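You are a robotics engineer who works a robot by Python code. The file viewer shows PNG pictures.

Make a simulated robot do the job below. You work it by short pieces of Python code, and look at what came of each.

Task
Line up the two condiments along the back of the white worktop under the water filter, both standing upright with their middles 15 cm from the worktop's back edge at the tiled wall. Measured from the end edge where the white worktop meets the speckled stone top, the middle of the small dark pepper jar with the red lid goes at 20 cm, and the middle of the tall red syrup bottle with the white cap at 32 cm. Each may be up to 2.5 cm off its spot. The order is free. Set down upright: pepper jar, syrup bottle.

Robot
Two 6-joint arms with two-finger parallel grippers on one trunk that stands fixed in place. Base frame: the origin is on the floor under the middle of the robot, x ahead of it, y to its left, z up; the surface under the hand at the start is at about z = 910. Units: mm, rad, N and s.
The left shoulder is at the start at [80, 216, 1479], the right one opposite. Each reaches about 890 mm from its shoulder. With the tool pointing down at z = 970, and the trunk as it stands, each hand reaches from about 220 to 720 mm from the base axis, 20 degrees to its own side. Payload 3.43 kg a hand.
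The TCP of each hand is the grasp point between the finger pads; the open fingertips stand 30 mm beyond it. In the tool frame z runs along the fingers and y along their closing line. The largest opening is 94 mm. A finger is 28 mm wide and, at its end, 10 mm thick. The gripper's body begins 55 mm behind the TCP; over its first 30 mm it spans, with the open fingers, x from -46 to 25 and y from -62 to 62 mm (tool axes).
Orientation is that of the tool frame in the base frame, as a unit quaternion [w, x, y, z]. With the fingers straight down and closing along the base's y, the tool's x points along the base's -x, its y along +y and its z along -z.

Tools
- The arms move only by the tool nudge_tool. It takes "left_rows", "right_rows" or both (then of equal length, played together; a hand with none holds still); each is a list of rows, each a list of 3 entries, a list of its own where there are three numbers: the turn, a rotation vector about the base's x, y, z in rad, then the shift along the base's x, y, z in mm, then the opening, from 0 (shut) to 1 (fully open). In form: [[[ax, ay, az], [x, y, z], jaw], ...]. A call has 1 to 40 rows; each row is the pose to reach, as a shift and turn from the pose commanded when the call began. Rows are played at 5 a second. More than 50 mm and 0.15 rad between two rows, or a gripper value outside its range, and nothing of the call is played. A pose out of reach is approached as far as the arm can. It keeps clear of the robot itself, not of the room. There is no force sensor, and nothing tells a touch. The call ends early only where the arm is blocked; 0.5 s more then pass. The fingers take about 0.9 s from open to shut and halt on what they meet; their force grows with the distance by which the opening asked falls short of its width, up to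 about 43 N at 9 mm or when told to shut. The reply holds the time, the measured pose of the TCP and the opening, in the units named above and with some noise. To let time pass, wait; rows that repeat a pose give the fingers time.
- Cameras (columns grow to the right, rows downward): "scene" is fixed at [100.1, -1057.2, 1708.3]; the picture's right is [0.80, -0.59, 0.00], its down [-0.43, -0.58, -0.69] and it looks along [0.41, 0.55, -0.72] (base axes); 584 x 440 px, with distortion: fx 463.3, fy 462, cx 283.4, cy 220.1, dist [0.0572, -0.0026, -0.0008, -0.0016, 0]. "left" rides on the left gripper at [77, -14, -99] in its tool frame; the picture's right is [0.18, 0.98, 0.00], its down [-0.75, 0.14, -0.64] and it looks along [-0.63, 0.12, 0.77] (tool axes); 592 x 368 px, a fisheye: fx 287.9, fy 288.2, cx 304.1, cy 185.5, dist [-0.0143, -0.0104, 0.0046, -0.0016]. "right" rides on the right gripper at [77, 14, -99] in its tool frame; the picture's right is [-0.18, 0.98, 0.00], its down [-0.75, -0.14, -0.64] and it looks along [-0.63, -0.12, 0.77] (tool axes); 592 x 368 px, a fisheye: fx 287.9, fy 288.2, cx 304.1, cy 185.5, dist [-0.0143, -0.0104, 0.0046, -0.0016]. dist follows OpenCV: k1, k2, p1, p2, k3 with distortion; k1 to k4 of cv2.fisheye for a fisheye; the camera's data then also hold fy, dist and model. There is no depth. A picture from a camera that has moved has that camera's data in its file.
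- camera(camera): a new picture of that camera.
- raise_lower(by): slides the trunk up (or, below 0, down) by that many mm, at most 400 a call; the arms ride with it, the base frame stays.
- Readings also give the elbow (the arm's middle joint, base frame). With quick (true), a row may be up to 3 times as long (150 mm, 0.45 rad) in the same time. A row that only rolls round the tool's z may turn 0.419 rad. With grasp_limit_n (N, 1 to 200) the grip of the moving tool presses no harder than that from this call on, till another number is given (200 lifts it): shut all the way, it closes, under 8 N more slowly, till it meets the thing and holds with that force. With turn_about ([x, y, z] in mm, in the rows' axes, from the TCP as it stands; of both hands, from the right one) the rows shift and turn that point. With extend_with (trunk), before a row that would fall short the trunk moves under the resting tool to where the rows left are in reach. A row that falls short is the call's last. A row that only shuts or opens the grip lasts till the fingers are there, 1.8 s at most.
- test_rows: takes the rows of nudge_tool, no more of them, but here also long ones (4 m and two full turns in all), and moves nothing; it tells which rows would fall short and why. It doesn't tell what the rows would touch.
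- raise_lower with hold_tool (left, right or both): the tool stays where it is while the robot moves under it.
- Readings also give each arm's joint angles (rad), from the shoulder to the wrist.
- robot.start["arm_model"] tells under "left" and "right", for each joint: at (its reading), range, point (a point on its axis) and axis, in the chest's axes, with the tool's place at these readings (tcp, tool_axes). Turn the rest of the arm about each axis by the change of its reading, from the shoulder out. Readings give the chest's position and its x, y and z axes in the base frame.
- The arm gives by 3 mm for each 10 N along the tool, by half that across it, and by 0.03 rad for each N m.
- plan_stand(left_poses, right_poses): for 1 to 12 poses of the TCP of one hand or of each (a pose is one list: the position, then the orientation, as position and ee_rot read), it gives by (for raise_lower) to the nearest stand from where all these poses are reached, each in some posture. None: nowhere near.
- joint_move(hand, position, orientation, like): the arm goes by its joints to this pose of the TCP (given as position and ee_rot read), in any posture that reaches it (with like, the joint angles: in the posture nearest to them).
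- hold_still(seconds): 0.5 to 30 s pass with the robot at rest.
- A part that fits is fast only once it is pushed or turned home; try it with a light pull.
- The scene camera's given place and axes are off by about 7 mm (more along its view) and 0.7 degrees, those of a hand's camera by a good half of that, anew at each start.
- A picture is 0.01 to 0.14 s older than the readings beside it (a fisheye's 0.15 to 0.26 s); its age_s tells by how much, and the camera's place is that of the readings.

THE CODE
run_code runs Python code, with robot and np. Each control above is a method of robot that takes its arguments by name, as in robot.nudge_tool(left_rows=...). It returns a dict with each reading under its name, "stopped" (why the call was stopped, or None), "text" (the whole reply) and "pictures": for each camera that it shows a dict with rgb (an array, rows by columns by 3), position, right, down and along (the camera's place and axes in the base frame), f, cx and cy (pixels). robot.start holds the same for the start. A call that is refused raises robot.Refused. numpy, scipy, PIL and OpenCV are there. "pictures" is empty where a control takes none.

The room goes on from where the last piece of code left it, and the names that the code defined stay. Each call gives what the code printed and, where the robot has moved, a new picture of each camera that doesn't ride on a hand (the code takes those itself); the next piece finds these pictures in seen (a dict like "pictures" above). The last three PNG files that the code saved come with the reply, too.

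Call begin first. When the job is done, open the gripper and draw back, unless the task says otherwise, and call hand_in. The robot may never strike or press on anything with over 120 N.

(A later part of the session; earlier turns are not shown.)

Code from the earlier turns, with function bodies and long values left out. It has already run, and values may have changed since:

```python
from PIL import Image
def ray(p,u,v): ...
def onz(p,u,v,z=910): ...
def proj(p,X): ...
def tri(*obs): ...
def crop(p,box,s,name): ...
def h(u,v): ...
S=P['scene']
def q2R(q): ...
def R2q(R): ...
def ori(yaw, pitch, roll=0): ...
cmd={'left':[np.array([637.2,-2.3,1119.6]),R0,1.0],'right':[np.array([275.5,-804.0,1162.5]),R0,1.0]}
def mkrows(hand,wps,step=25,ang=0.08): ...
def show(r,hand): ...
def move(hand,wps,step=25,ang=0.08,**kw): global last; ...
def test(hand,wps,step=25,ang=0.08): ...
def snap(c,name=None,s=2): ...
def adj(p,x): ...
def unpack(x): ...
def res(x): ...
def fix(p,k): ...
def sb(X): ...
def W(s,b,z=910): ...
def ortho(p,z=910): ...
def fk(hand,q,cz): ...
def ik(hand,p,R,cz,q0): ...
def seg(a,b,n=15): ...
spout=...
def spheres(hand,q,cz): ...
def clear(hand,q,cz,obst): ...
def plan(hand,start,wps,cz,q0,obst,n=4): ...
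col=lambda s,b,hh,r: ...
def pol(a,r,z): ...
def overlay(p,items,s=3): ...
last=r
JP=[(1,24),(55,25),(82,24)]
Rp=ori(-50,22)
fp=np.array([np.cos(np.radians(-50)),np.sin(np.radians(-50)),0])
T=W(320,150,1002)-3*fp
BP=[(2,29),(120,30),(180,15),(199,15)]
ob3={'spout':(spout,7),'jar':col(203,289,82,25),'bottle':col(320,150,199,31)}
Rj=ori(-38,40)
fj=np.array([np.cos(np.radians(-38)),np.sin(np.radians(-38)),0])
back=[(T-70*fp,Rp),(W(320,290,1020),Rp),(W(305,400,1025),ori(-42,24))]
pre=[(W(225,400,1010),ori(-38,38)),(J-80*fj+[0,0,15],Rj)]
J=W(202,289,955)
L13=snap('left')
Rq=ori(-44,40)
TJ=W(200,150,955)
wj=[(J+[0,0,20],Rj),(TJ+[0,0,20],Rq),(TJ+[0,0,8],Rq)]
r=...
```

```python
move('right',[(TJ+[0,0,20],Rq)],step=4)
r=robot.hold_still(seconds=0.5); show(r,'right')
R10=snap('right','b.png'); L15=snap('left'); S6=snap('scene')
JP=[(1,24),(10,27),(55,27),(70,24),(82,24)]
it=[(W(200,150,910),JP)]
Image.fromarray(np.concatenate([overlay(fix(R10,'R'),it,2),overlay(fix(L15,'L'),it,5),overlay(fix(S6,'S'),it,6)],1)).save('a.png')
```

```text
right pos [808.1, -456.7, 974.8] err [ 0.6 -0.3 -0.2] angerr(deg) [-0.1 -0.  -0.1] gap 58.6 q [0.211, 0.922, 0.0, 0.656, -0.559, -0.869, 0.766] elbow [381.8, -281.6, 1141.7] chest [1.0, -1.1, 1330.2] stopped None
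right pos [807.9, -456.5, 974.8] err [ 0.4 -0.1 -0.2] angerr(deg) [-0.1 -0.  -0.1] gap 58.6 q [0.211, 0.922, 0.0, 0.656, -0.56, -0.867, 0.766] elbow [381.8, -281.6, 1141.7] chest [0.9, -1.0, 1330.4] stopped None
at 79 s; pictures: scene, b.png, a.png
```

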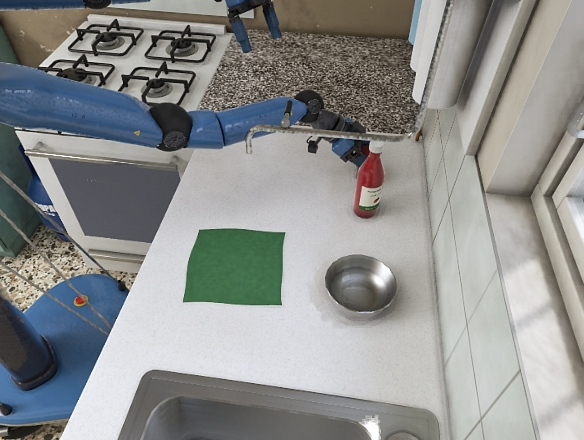

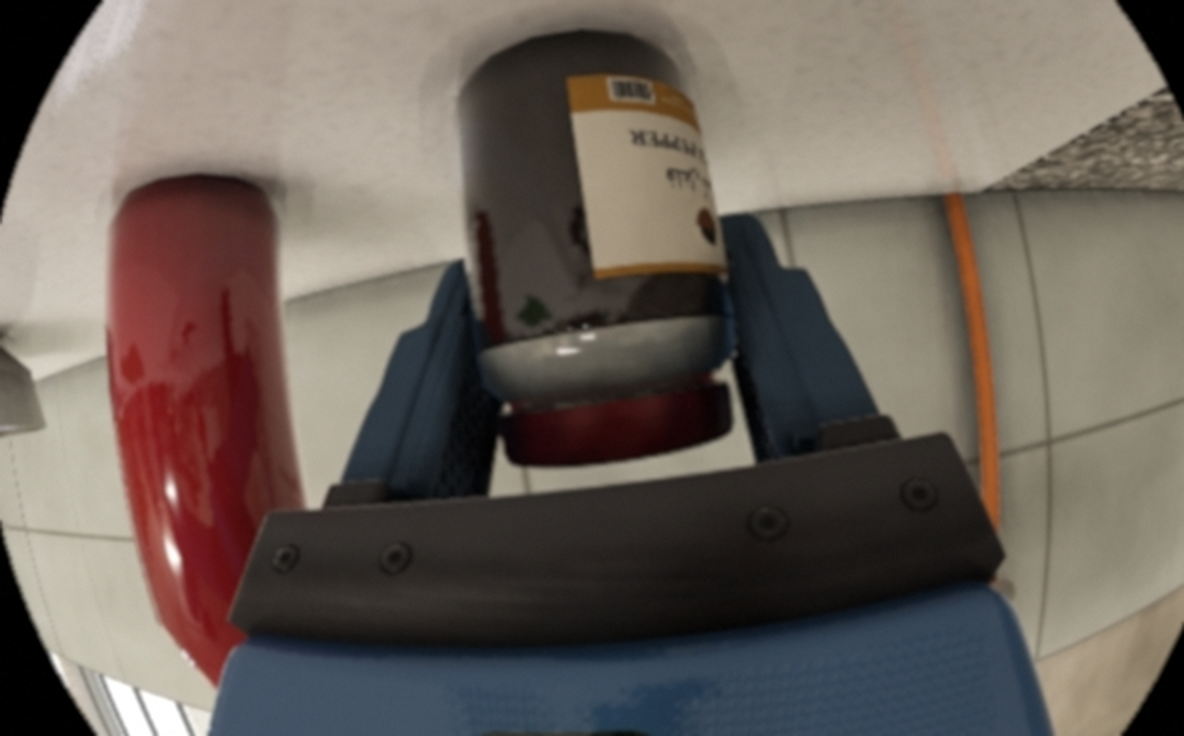

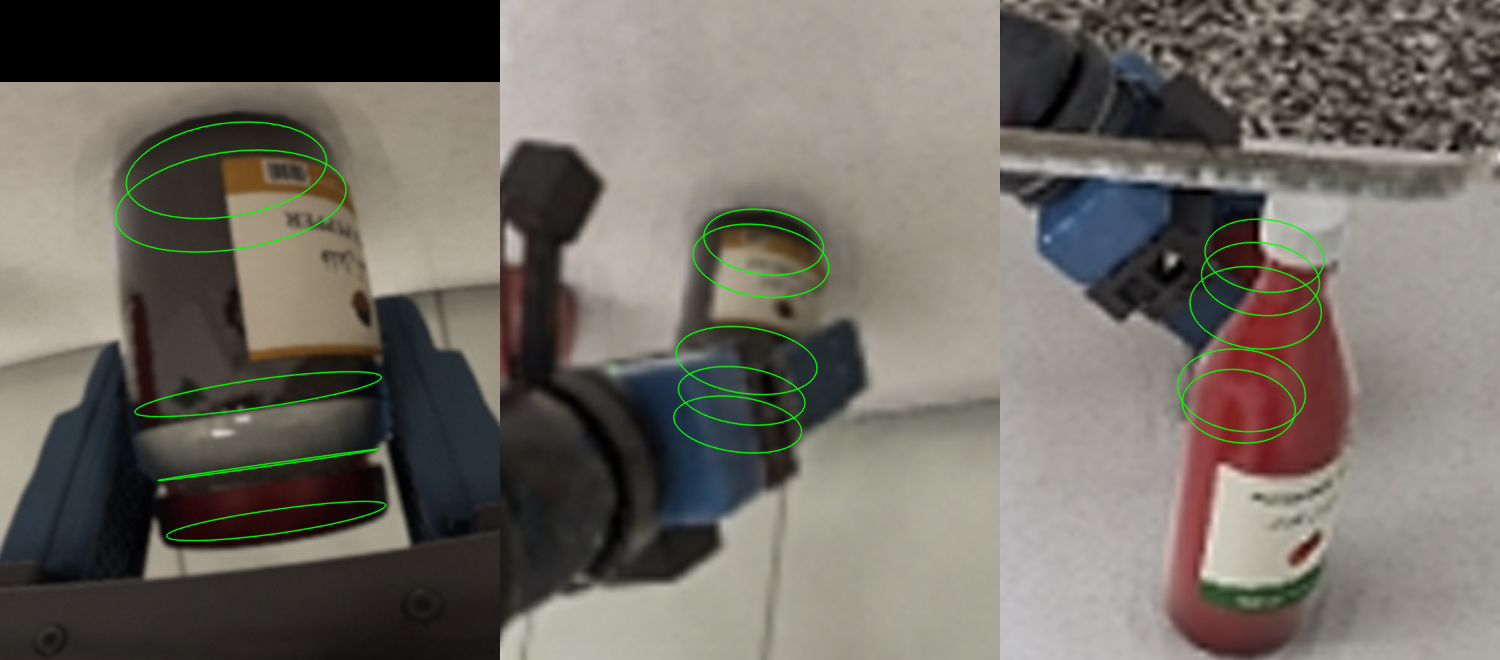

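```python
move('right',[(TJ+[0,0,24],Rq)],step=2)
robot.hold_still(seconds=0.5); Ra=snap('right')
move('right',[(TJ+[0,0,45],Rq)],step=3)
r=robot.hold_still(seconds=0.5); show(r,'right')
R11=snap('right'); L16=snap('left')
Image.fromarray(np.concatenate([R10['rgb'],Ra['rgb'],R11['rgb']],0)).save('b.png')
it=[(W(200,150,935),JP)]
Image.fromarray(np.concatenate([overlay(fix(R11,'R'),it,2),overlay(fix(L16,'L'),it,5)],1)).save('a.png')
```

```text
right pos [809.3, -455.3, 977.2] err [ 1.8  1.1 -1.8] angerr(deg) [0.  0.  0.1] gap 58.6 q [0.211, 0.916, 0.0, 0.675, -0.553, -0.883, 0.756] elbow [381.4, -284.0, 1139.0] chest [1.4, -1.3, 1330.4] stopped None
right pos [807.9, -456.5, 998.5] err [ 0.4 -0.1 -1.5] angerr(deg) [ 0.   0.1 -0.2] gap 58.6 q [0.211, 0.909, 0.0, 0.759, -0.522, -0.948, 0.705] elbow [379.5, -278.4, 1138.6] chest [1.2, -1.2, 1330.4] stopped None
right pos [808.2, -456.8, 998.8] err [ 0.7 -0.4 -1.2] angerr(deg) [-0.1  0.   0. ] gap 58.6 q [0.211, 0.909, 0.0, 0.757, -0.524, -0.946, 0.707] elbow [379.5, -278.4, 1138.6] chest [1.3, -1.2, 1330.4] stopped None
at 82 s; pictures: scene, b.png, a.png
```

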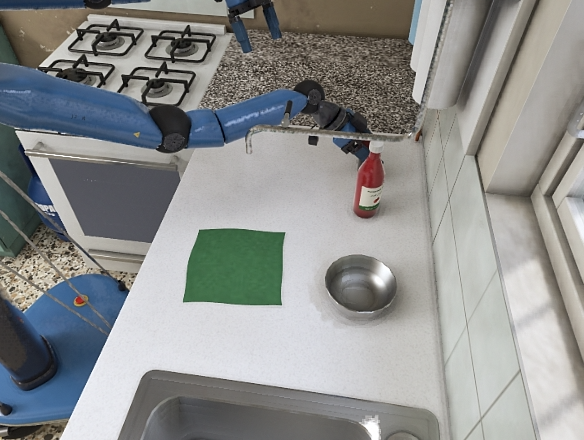

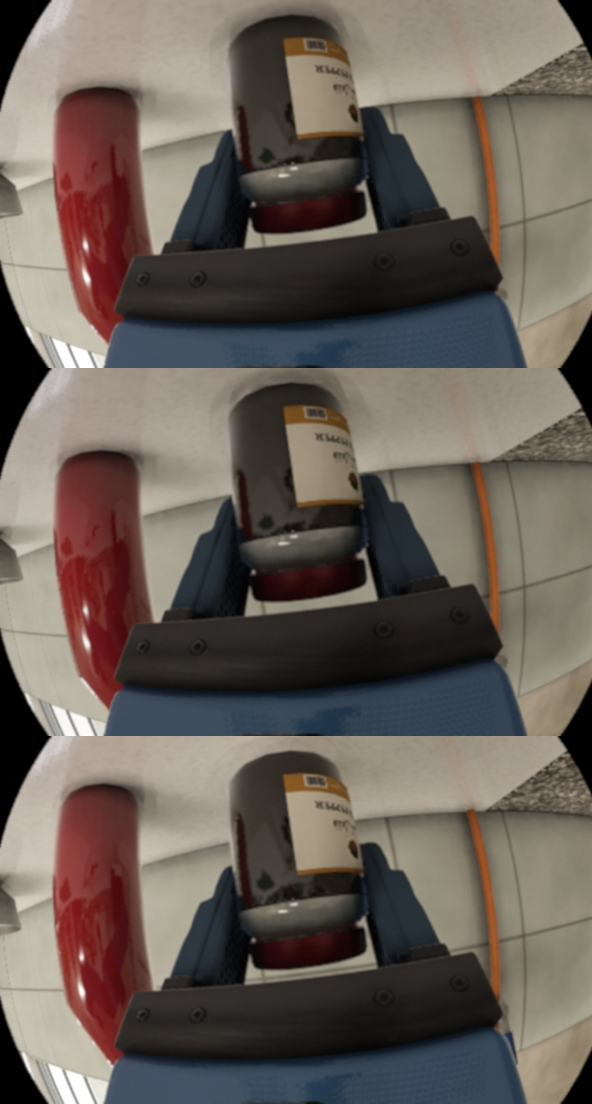

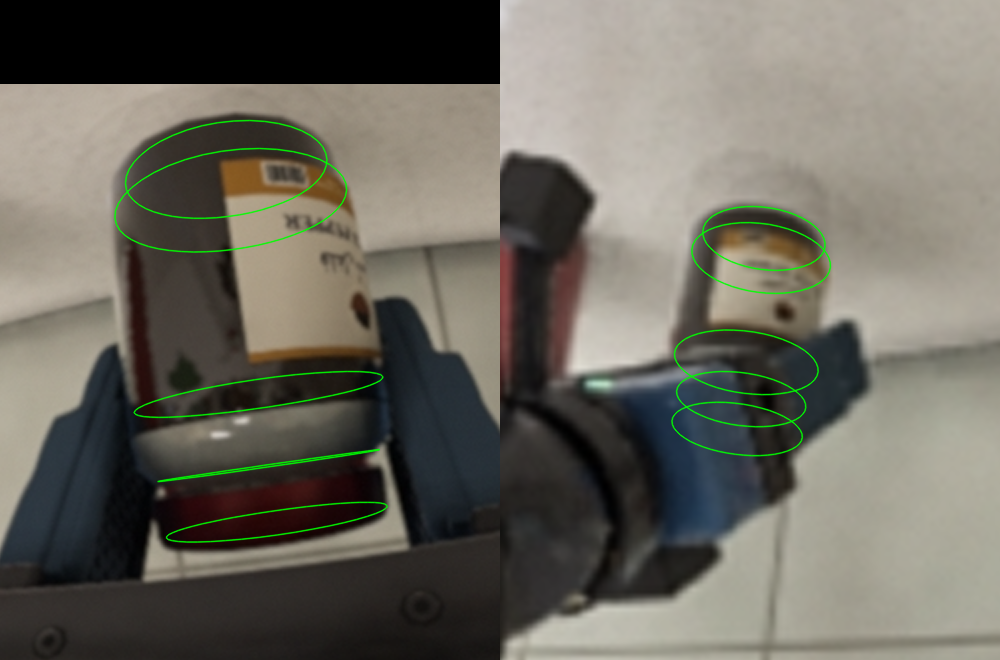

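```python
move('right',[(TJ+[0,0,25],Rq)],step=4)
move('right',[(TJ+[0,0,19],Rq)],step=1.2)
r=robot.hold_still(seconds=0.5); show(r,'right')
Rb=snap('right')
move('right',[(None,None,0.66),(None,None,0.70),(None,None,0.76),(None,None,0.88)])
r=robot.hold_still(seconds=0.7); show(r,'right')
R12=snap('right')
Image.fromarray(np.concatenate([Rb['rgb'],R12['rgb']],0)).save('b.png')
```

```text
right pos [807.9, -457.1, 980.6] err [ 0.4 -0.7  0.6] angerr(deg) [ 0.   0.1 -0.2] gap 58.6 q [0.213, 0.913, 0.0, 0.689, -0.548, -0.89, 0.747] elbow [382.0, -282.5, 1136.8] chest [1.3, -1.3, 1330.4] stopped None
right pos [807.2, -456.6, 974.3] err [-0.3 -0.2  0.3] angerr(deg) [-0.  -0.1  0.1] gap 58.6 q [0.211, 0.916, 0.0, 0.665, -0.559, -0.871, 0.764] elbow [382.1, -281.5, 1140.3] chest [0.9, -1.0, 1330.5] stopped None
right pos [807.0, -456.5, 974.3] err [-0.5 -0.1  0.3] angerr(deg) [-0.  -0.1  0.1] gap 58.6 q [0.211, 0.916, 0.0, 0.667, -0.559, -0.871, 0.763] elbow [382.1, -281.5, 1140.3] chest [0.8, -1.0, 1330.5] stopped None
right pos [807.1, -457.7, 972.5] err [-0.4 -1.3 -1.5] angerr(deg) [ 0.  -0.1 -0. ] gap 82.1 q [0.213, 0.913, 0.0, 0.667, -0.557, -0.869, 0.763] elbow [384.2, -282.0, 1137.0] chest [0.9, -1.0, 1330.4] stopped None
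right pos [807.1, -457.8, 972.5] err [-0.4 -1.4 -1.5] angerr(deg) [ 0.  -0.1 -0. ] gap 82.1 q [0.213, 0.913, 0.0, 0.667, -0.559, -0.869, 0.763] elbow [384.2, -282.0, 1137.0] chest [0.9, -1.1, 1330.4] stopped None
at 87 s; pictures: scene, b.png
```

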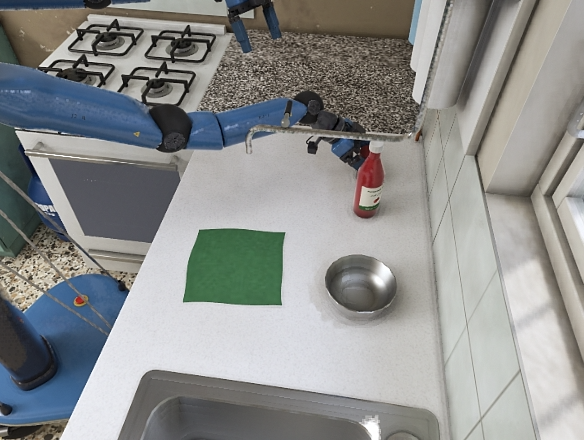

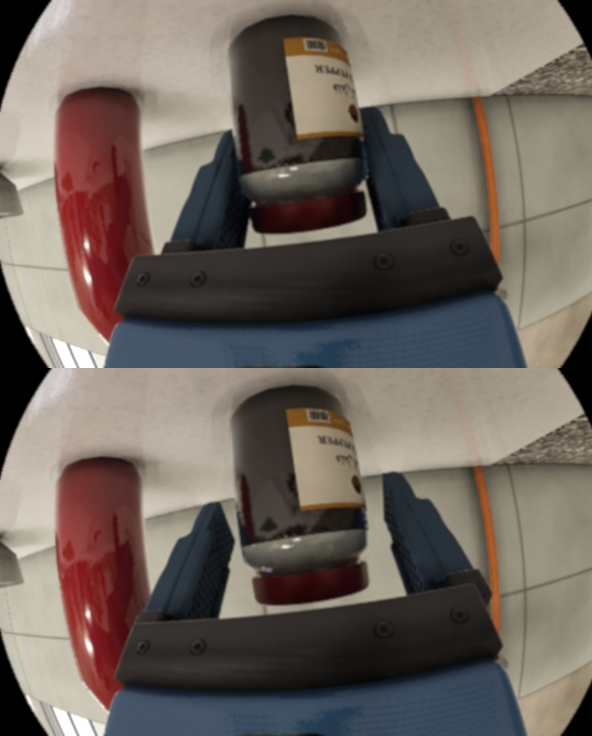

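```python
fq=np.array([np.cos(np.radians(-44)),np.sin(np.radians(-44)),0])
out=[(TJ-80*fq+[0,0,35],Rq),(W(215,330,1030),ori(-42,45),1.0)]
out2=[(W(240,440,1060),ori(-35,50),1.0)]
plan('right',cmd['right'][:2],out+out2,1331,last['right_joint angles'],{'spout':(spout,7),'bottle':col(320,150,199,31),'jar':col(200,150,82,28)})
move('right',out,step=10,ang=0.05)
robot.hold_still(seconds=0.5); R13=snap('right')
move('right',out2,step=12,ang=0.05)
robot.hold_still(seconds=0.5); R14=snap('right','b.png'); L17=snap('left','c.png'); S7=snap('scene')
it=[(W(200,150,910),JP),(W(320,150,910),BP)]
Image.fromarray(np.concatenate([overlay(fix(R14,'R'),it,3),overlay(fix(L17,'L'),it,4),overlay(fix(S7,'S'),it,5)],1)).save('a.png')
```

```text
[ 750.  -400.8  990. ] e 0.0 q [0.14, 0.65, 0.0, 1.22, -0.52, -1.16, 0.67] {'spout': (110, 'fore'), 'bottle': (23, 'fing'), 'jar': (10, 'fing'), 'top': (41, 'fing')}
[ 669.6 -339.7 1030. ] e 0.0 q [0.06, 0.48, 0.0, 1.69, -0.46, -1.52, 0.54] {'spout': (125, 'body'), 'bottle': (64, 'fing'), 'jar': (61, 'fing'), 'top': (63, 'fing')}
[ 574.2 -279.6 1060. ] e 0.0 q [-0.03, 0.33, 0.0, 2.1, -0.41, -1.82, 0.41] {'spout': (120, 'body'), 'bottle': (150, 'fing'), 'jar': (164, 'fing'), 'top': (75, 'upper')}
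right pos [668.9, -341.3, 1028.9] err [-0.7 -1.6 -1.1] angerr(deg) [ 0.1 -0.1  0.2] gap 94.0 q [0.059, 0.475, 0.0, 1.696, -0.454, -1.511, 0.543] elbow [278.7, -224.4, 1024.8] chest [0.7, -0.9, 1330.5] stopped None
right pos [571.9, -279.3, 1061.6] err [-2.3  0.3  1.6] angerr(deg) [ 0.2 -0.2  0. ] gap 94.0 q [-0.028, 0.325, 0.0, 2.115, -0.405, -1.824, 0.41] elbow [230.7, -211.6, 1000.5] chest [0.5, -0.9, 1330.5] stopped None
at 95 s; pictures: scene, b.png, c.png, a.png
```

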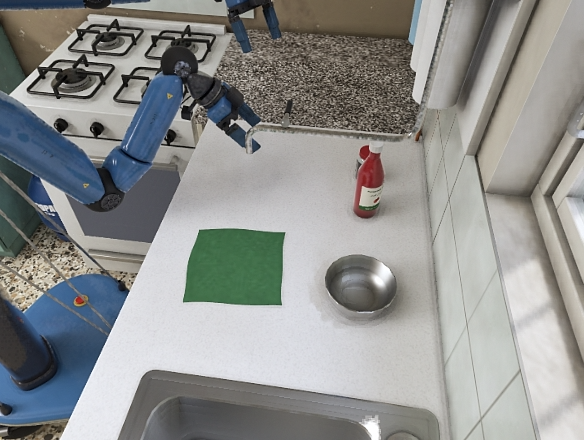

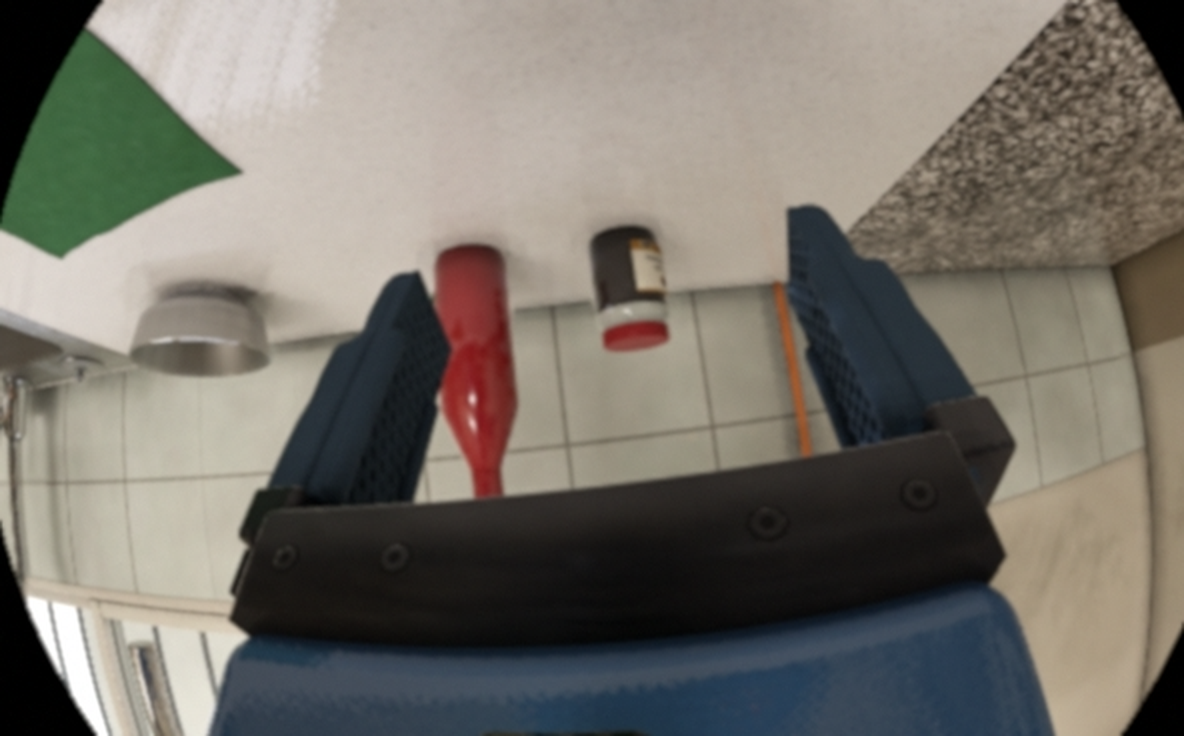

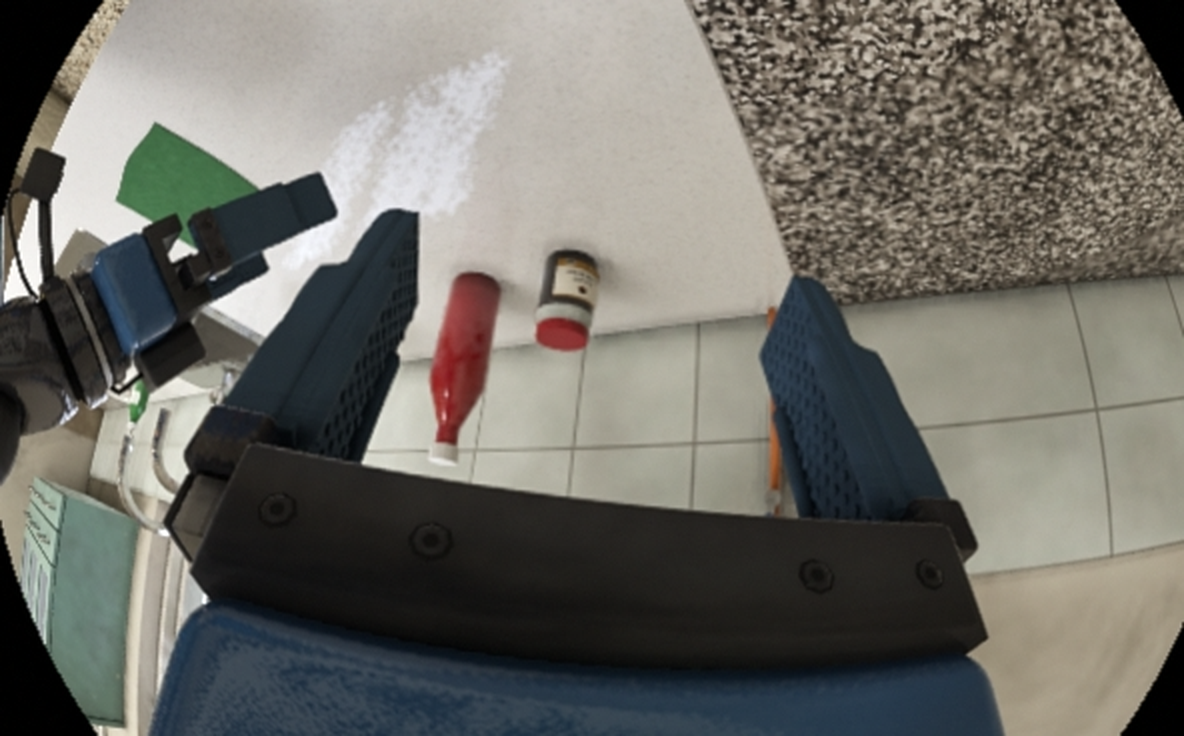

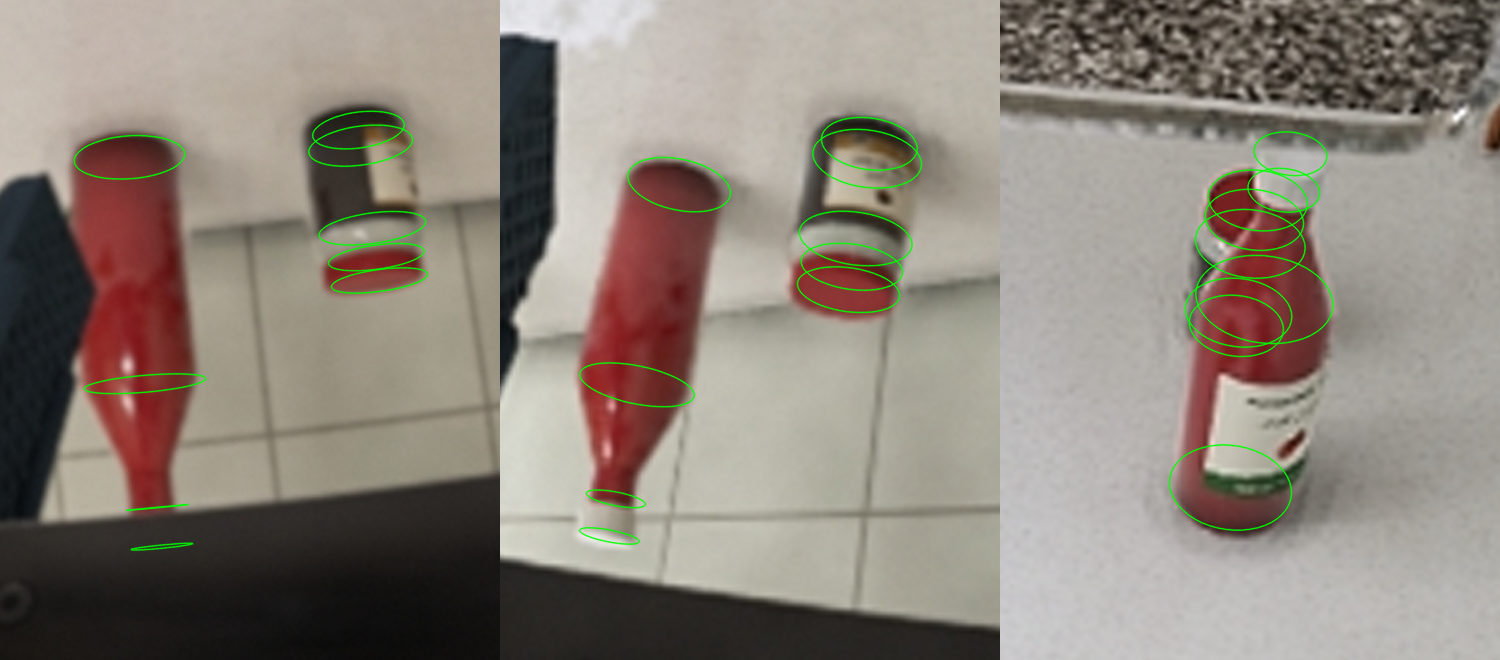

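```python
l,rr,s=fix(L17,'L'),fix(R14,'R'),fix(S7,'S')
Xj,e=tri((l,*h(561,337)),(rr,*h(636,341)),(s,365.5,152)); print('jar lid',sb(Xj),Xj[2],e)
Xb,e=tri((l,*h(443,459)),(s,376.5,142.5)); print('bottle cap',sb(Xb),Xb[2],e)
print('edges L',[sb(onz(l,*h(*uv))).round().tolist() for uv in [(687,0),(742,130),(698,323),(586,336)]])
print('edges R',[sb(onz(rr,*h(*uv))).round().tolist() for uv in [(1066,0),(850,234),(693,292),(552,306)]])
d=np.abs(S7['rgb'].astype(int)-S['rgb'].astype(int)).clip(0,85).astype(np.uint8)*3
Image.fromarray(np.concatenate([S['rgb'],S7['rgb'],d],1)).save('a.png')
```

```text
jar lid [202.9 156.2] 992.2915482227841 [np.float64(3.8), np.float64(0.6), np.float64(3.5)]
bottle cap [323.4 148.6] 1108.6961527484746 [np.float64(0.2), np.float64(0.2)]
edges L [[-2.0, 389.0], [-2.0, 273.0], [122.0, -6.0], [267.0, -3.0]]
edges R [[2.0, 444.0], [-2.0, 135.0], [120.0, 1.0], [267.0, 2.0]]
at 95 s; pictures: a.png
```

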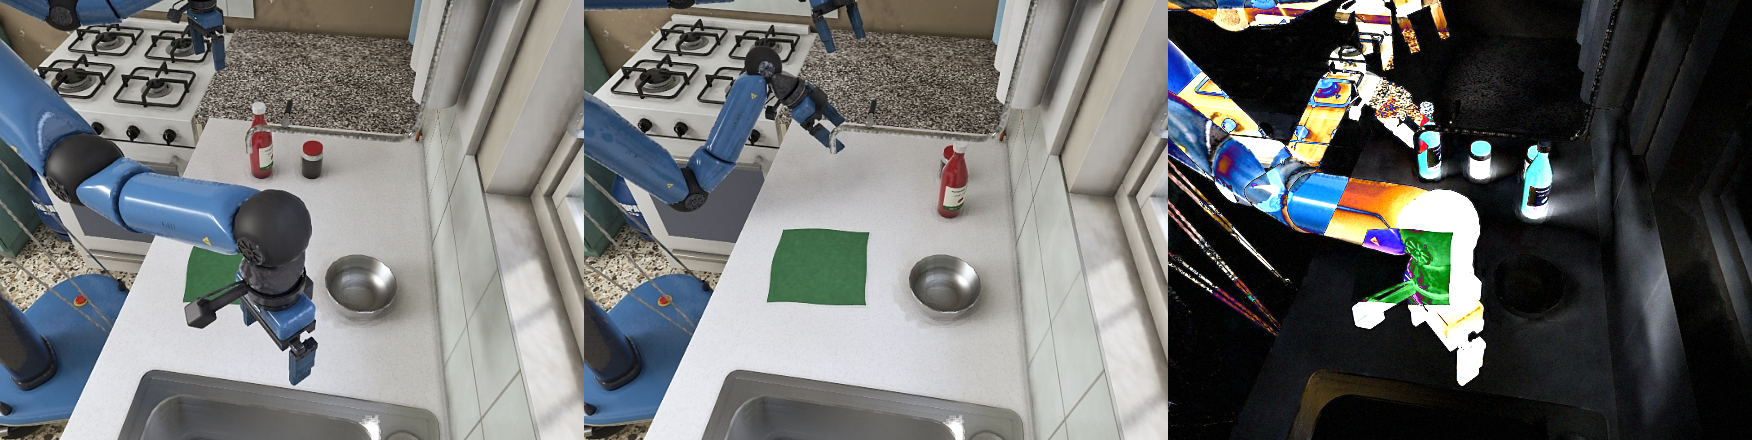

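Request:
hand_in()

```text
Handed in.
```

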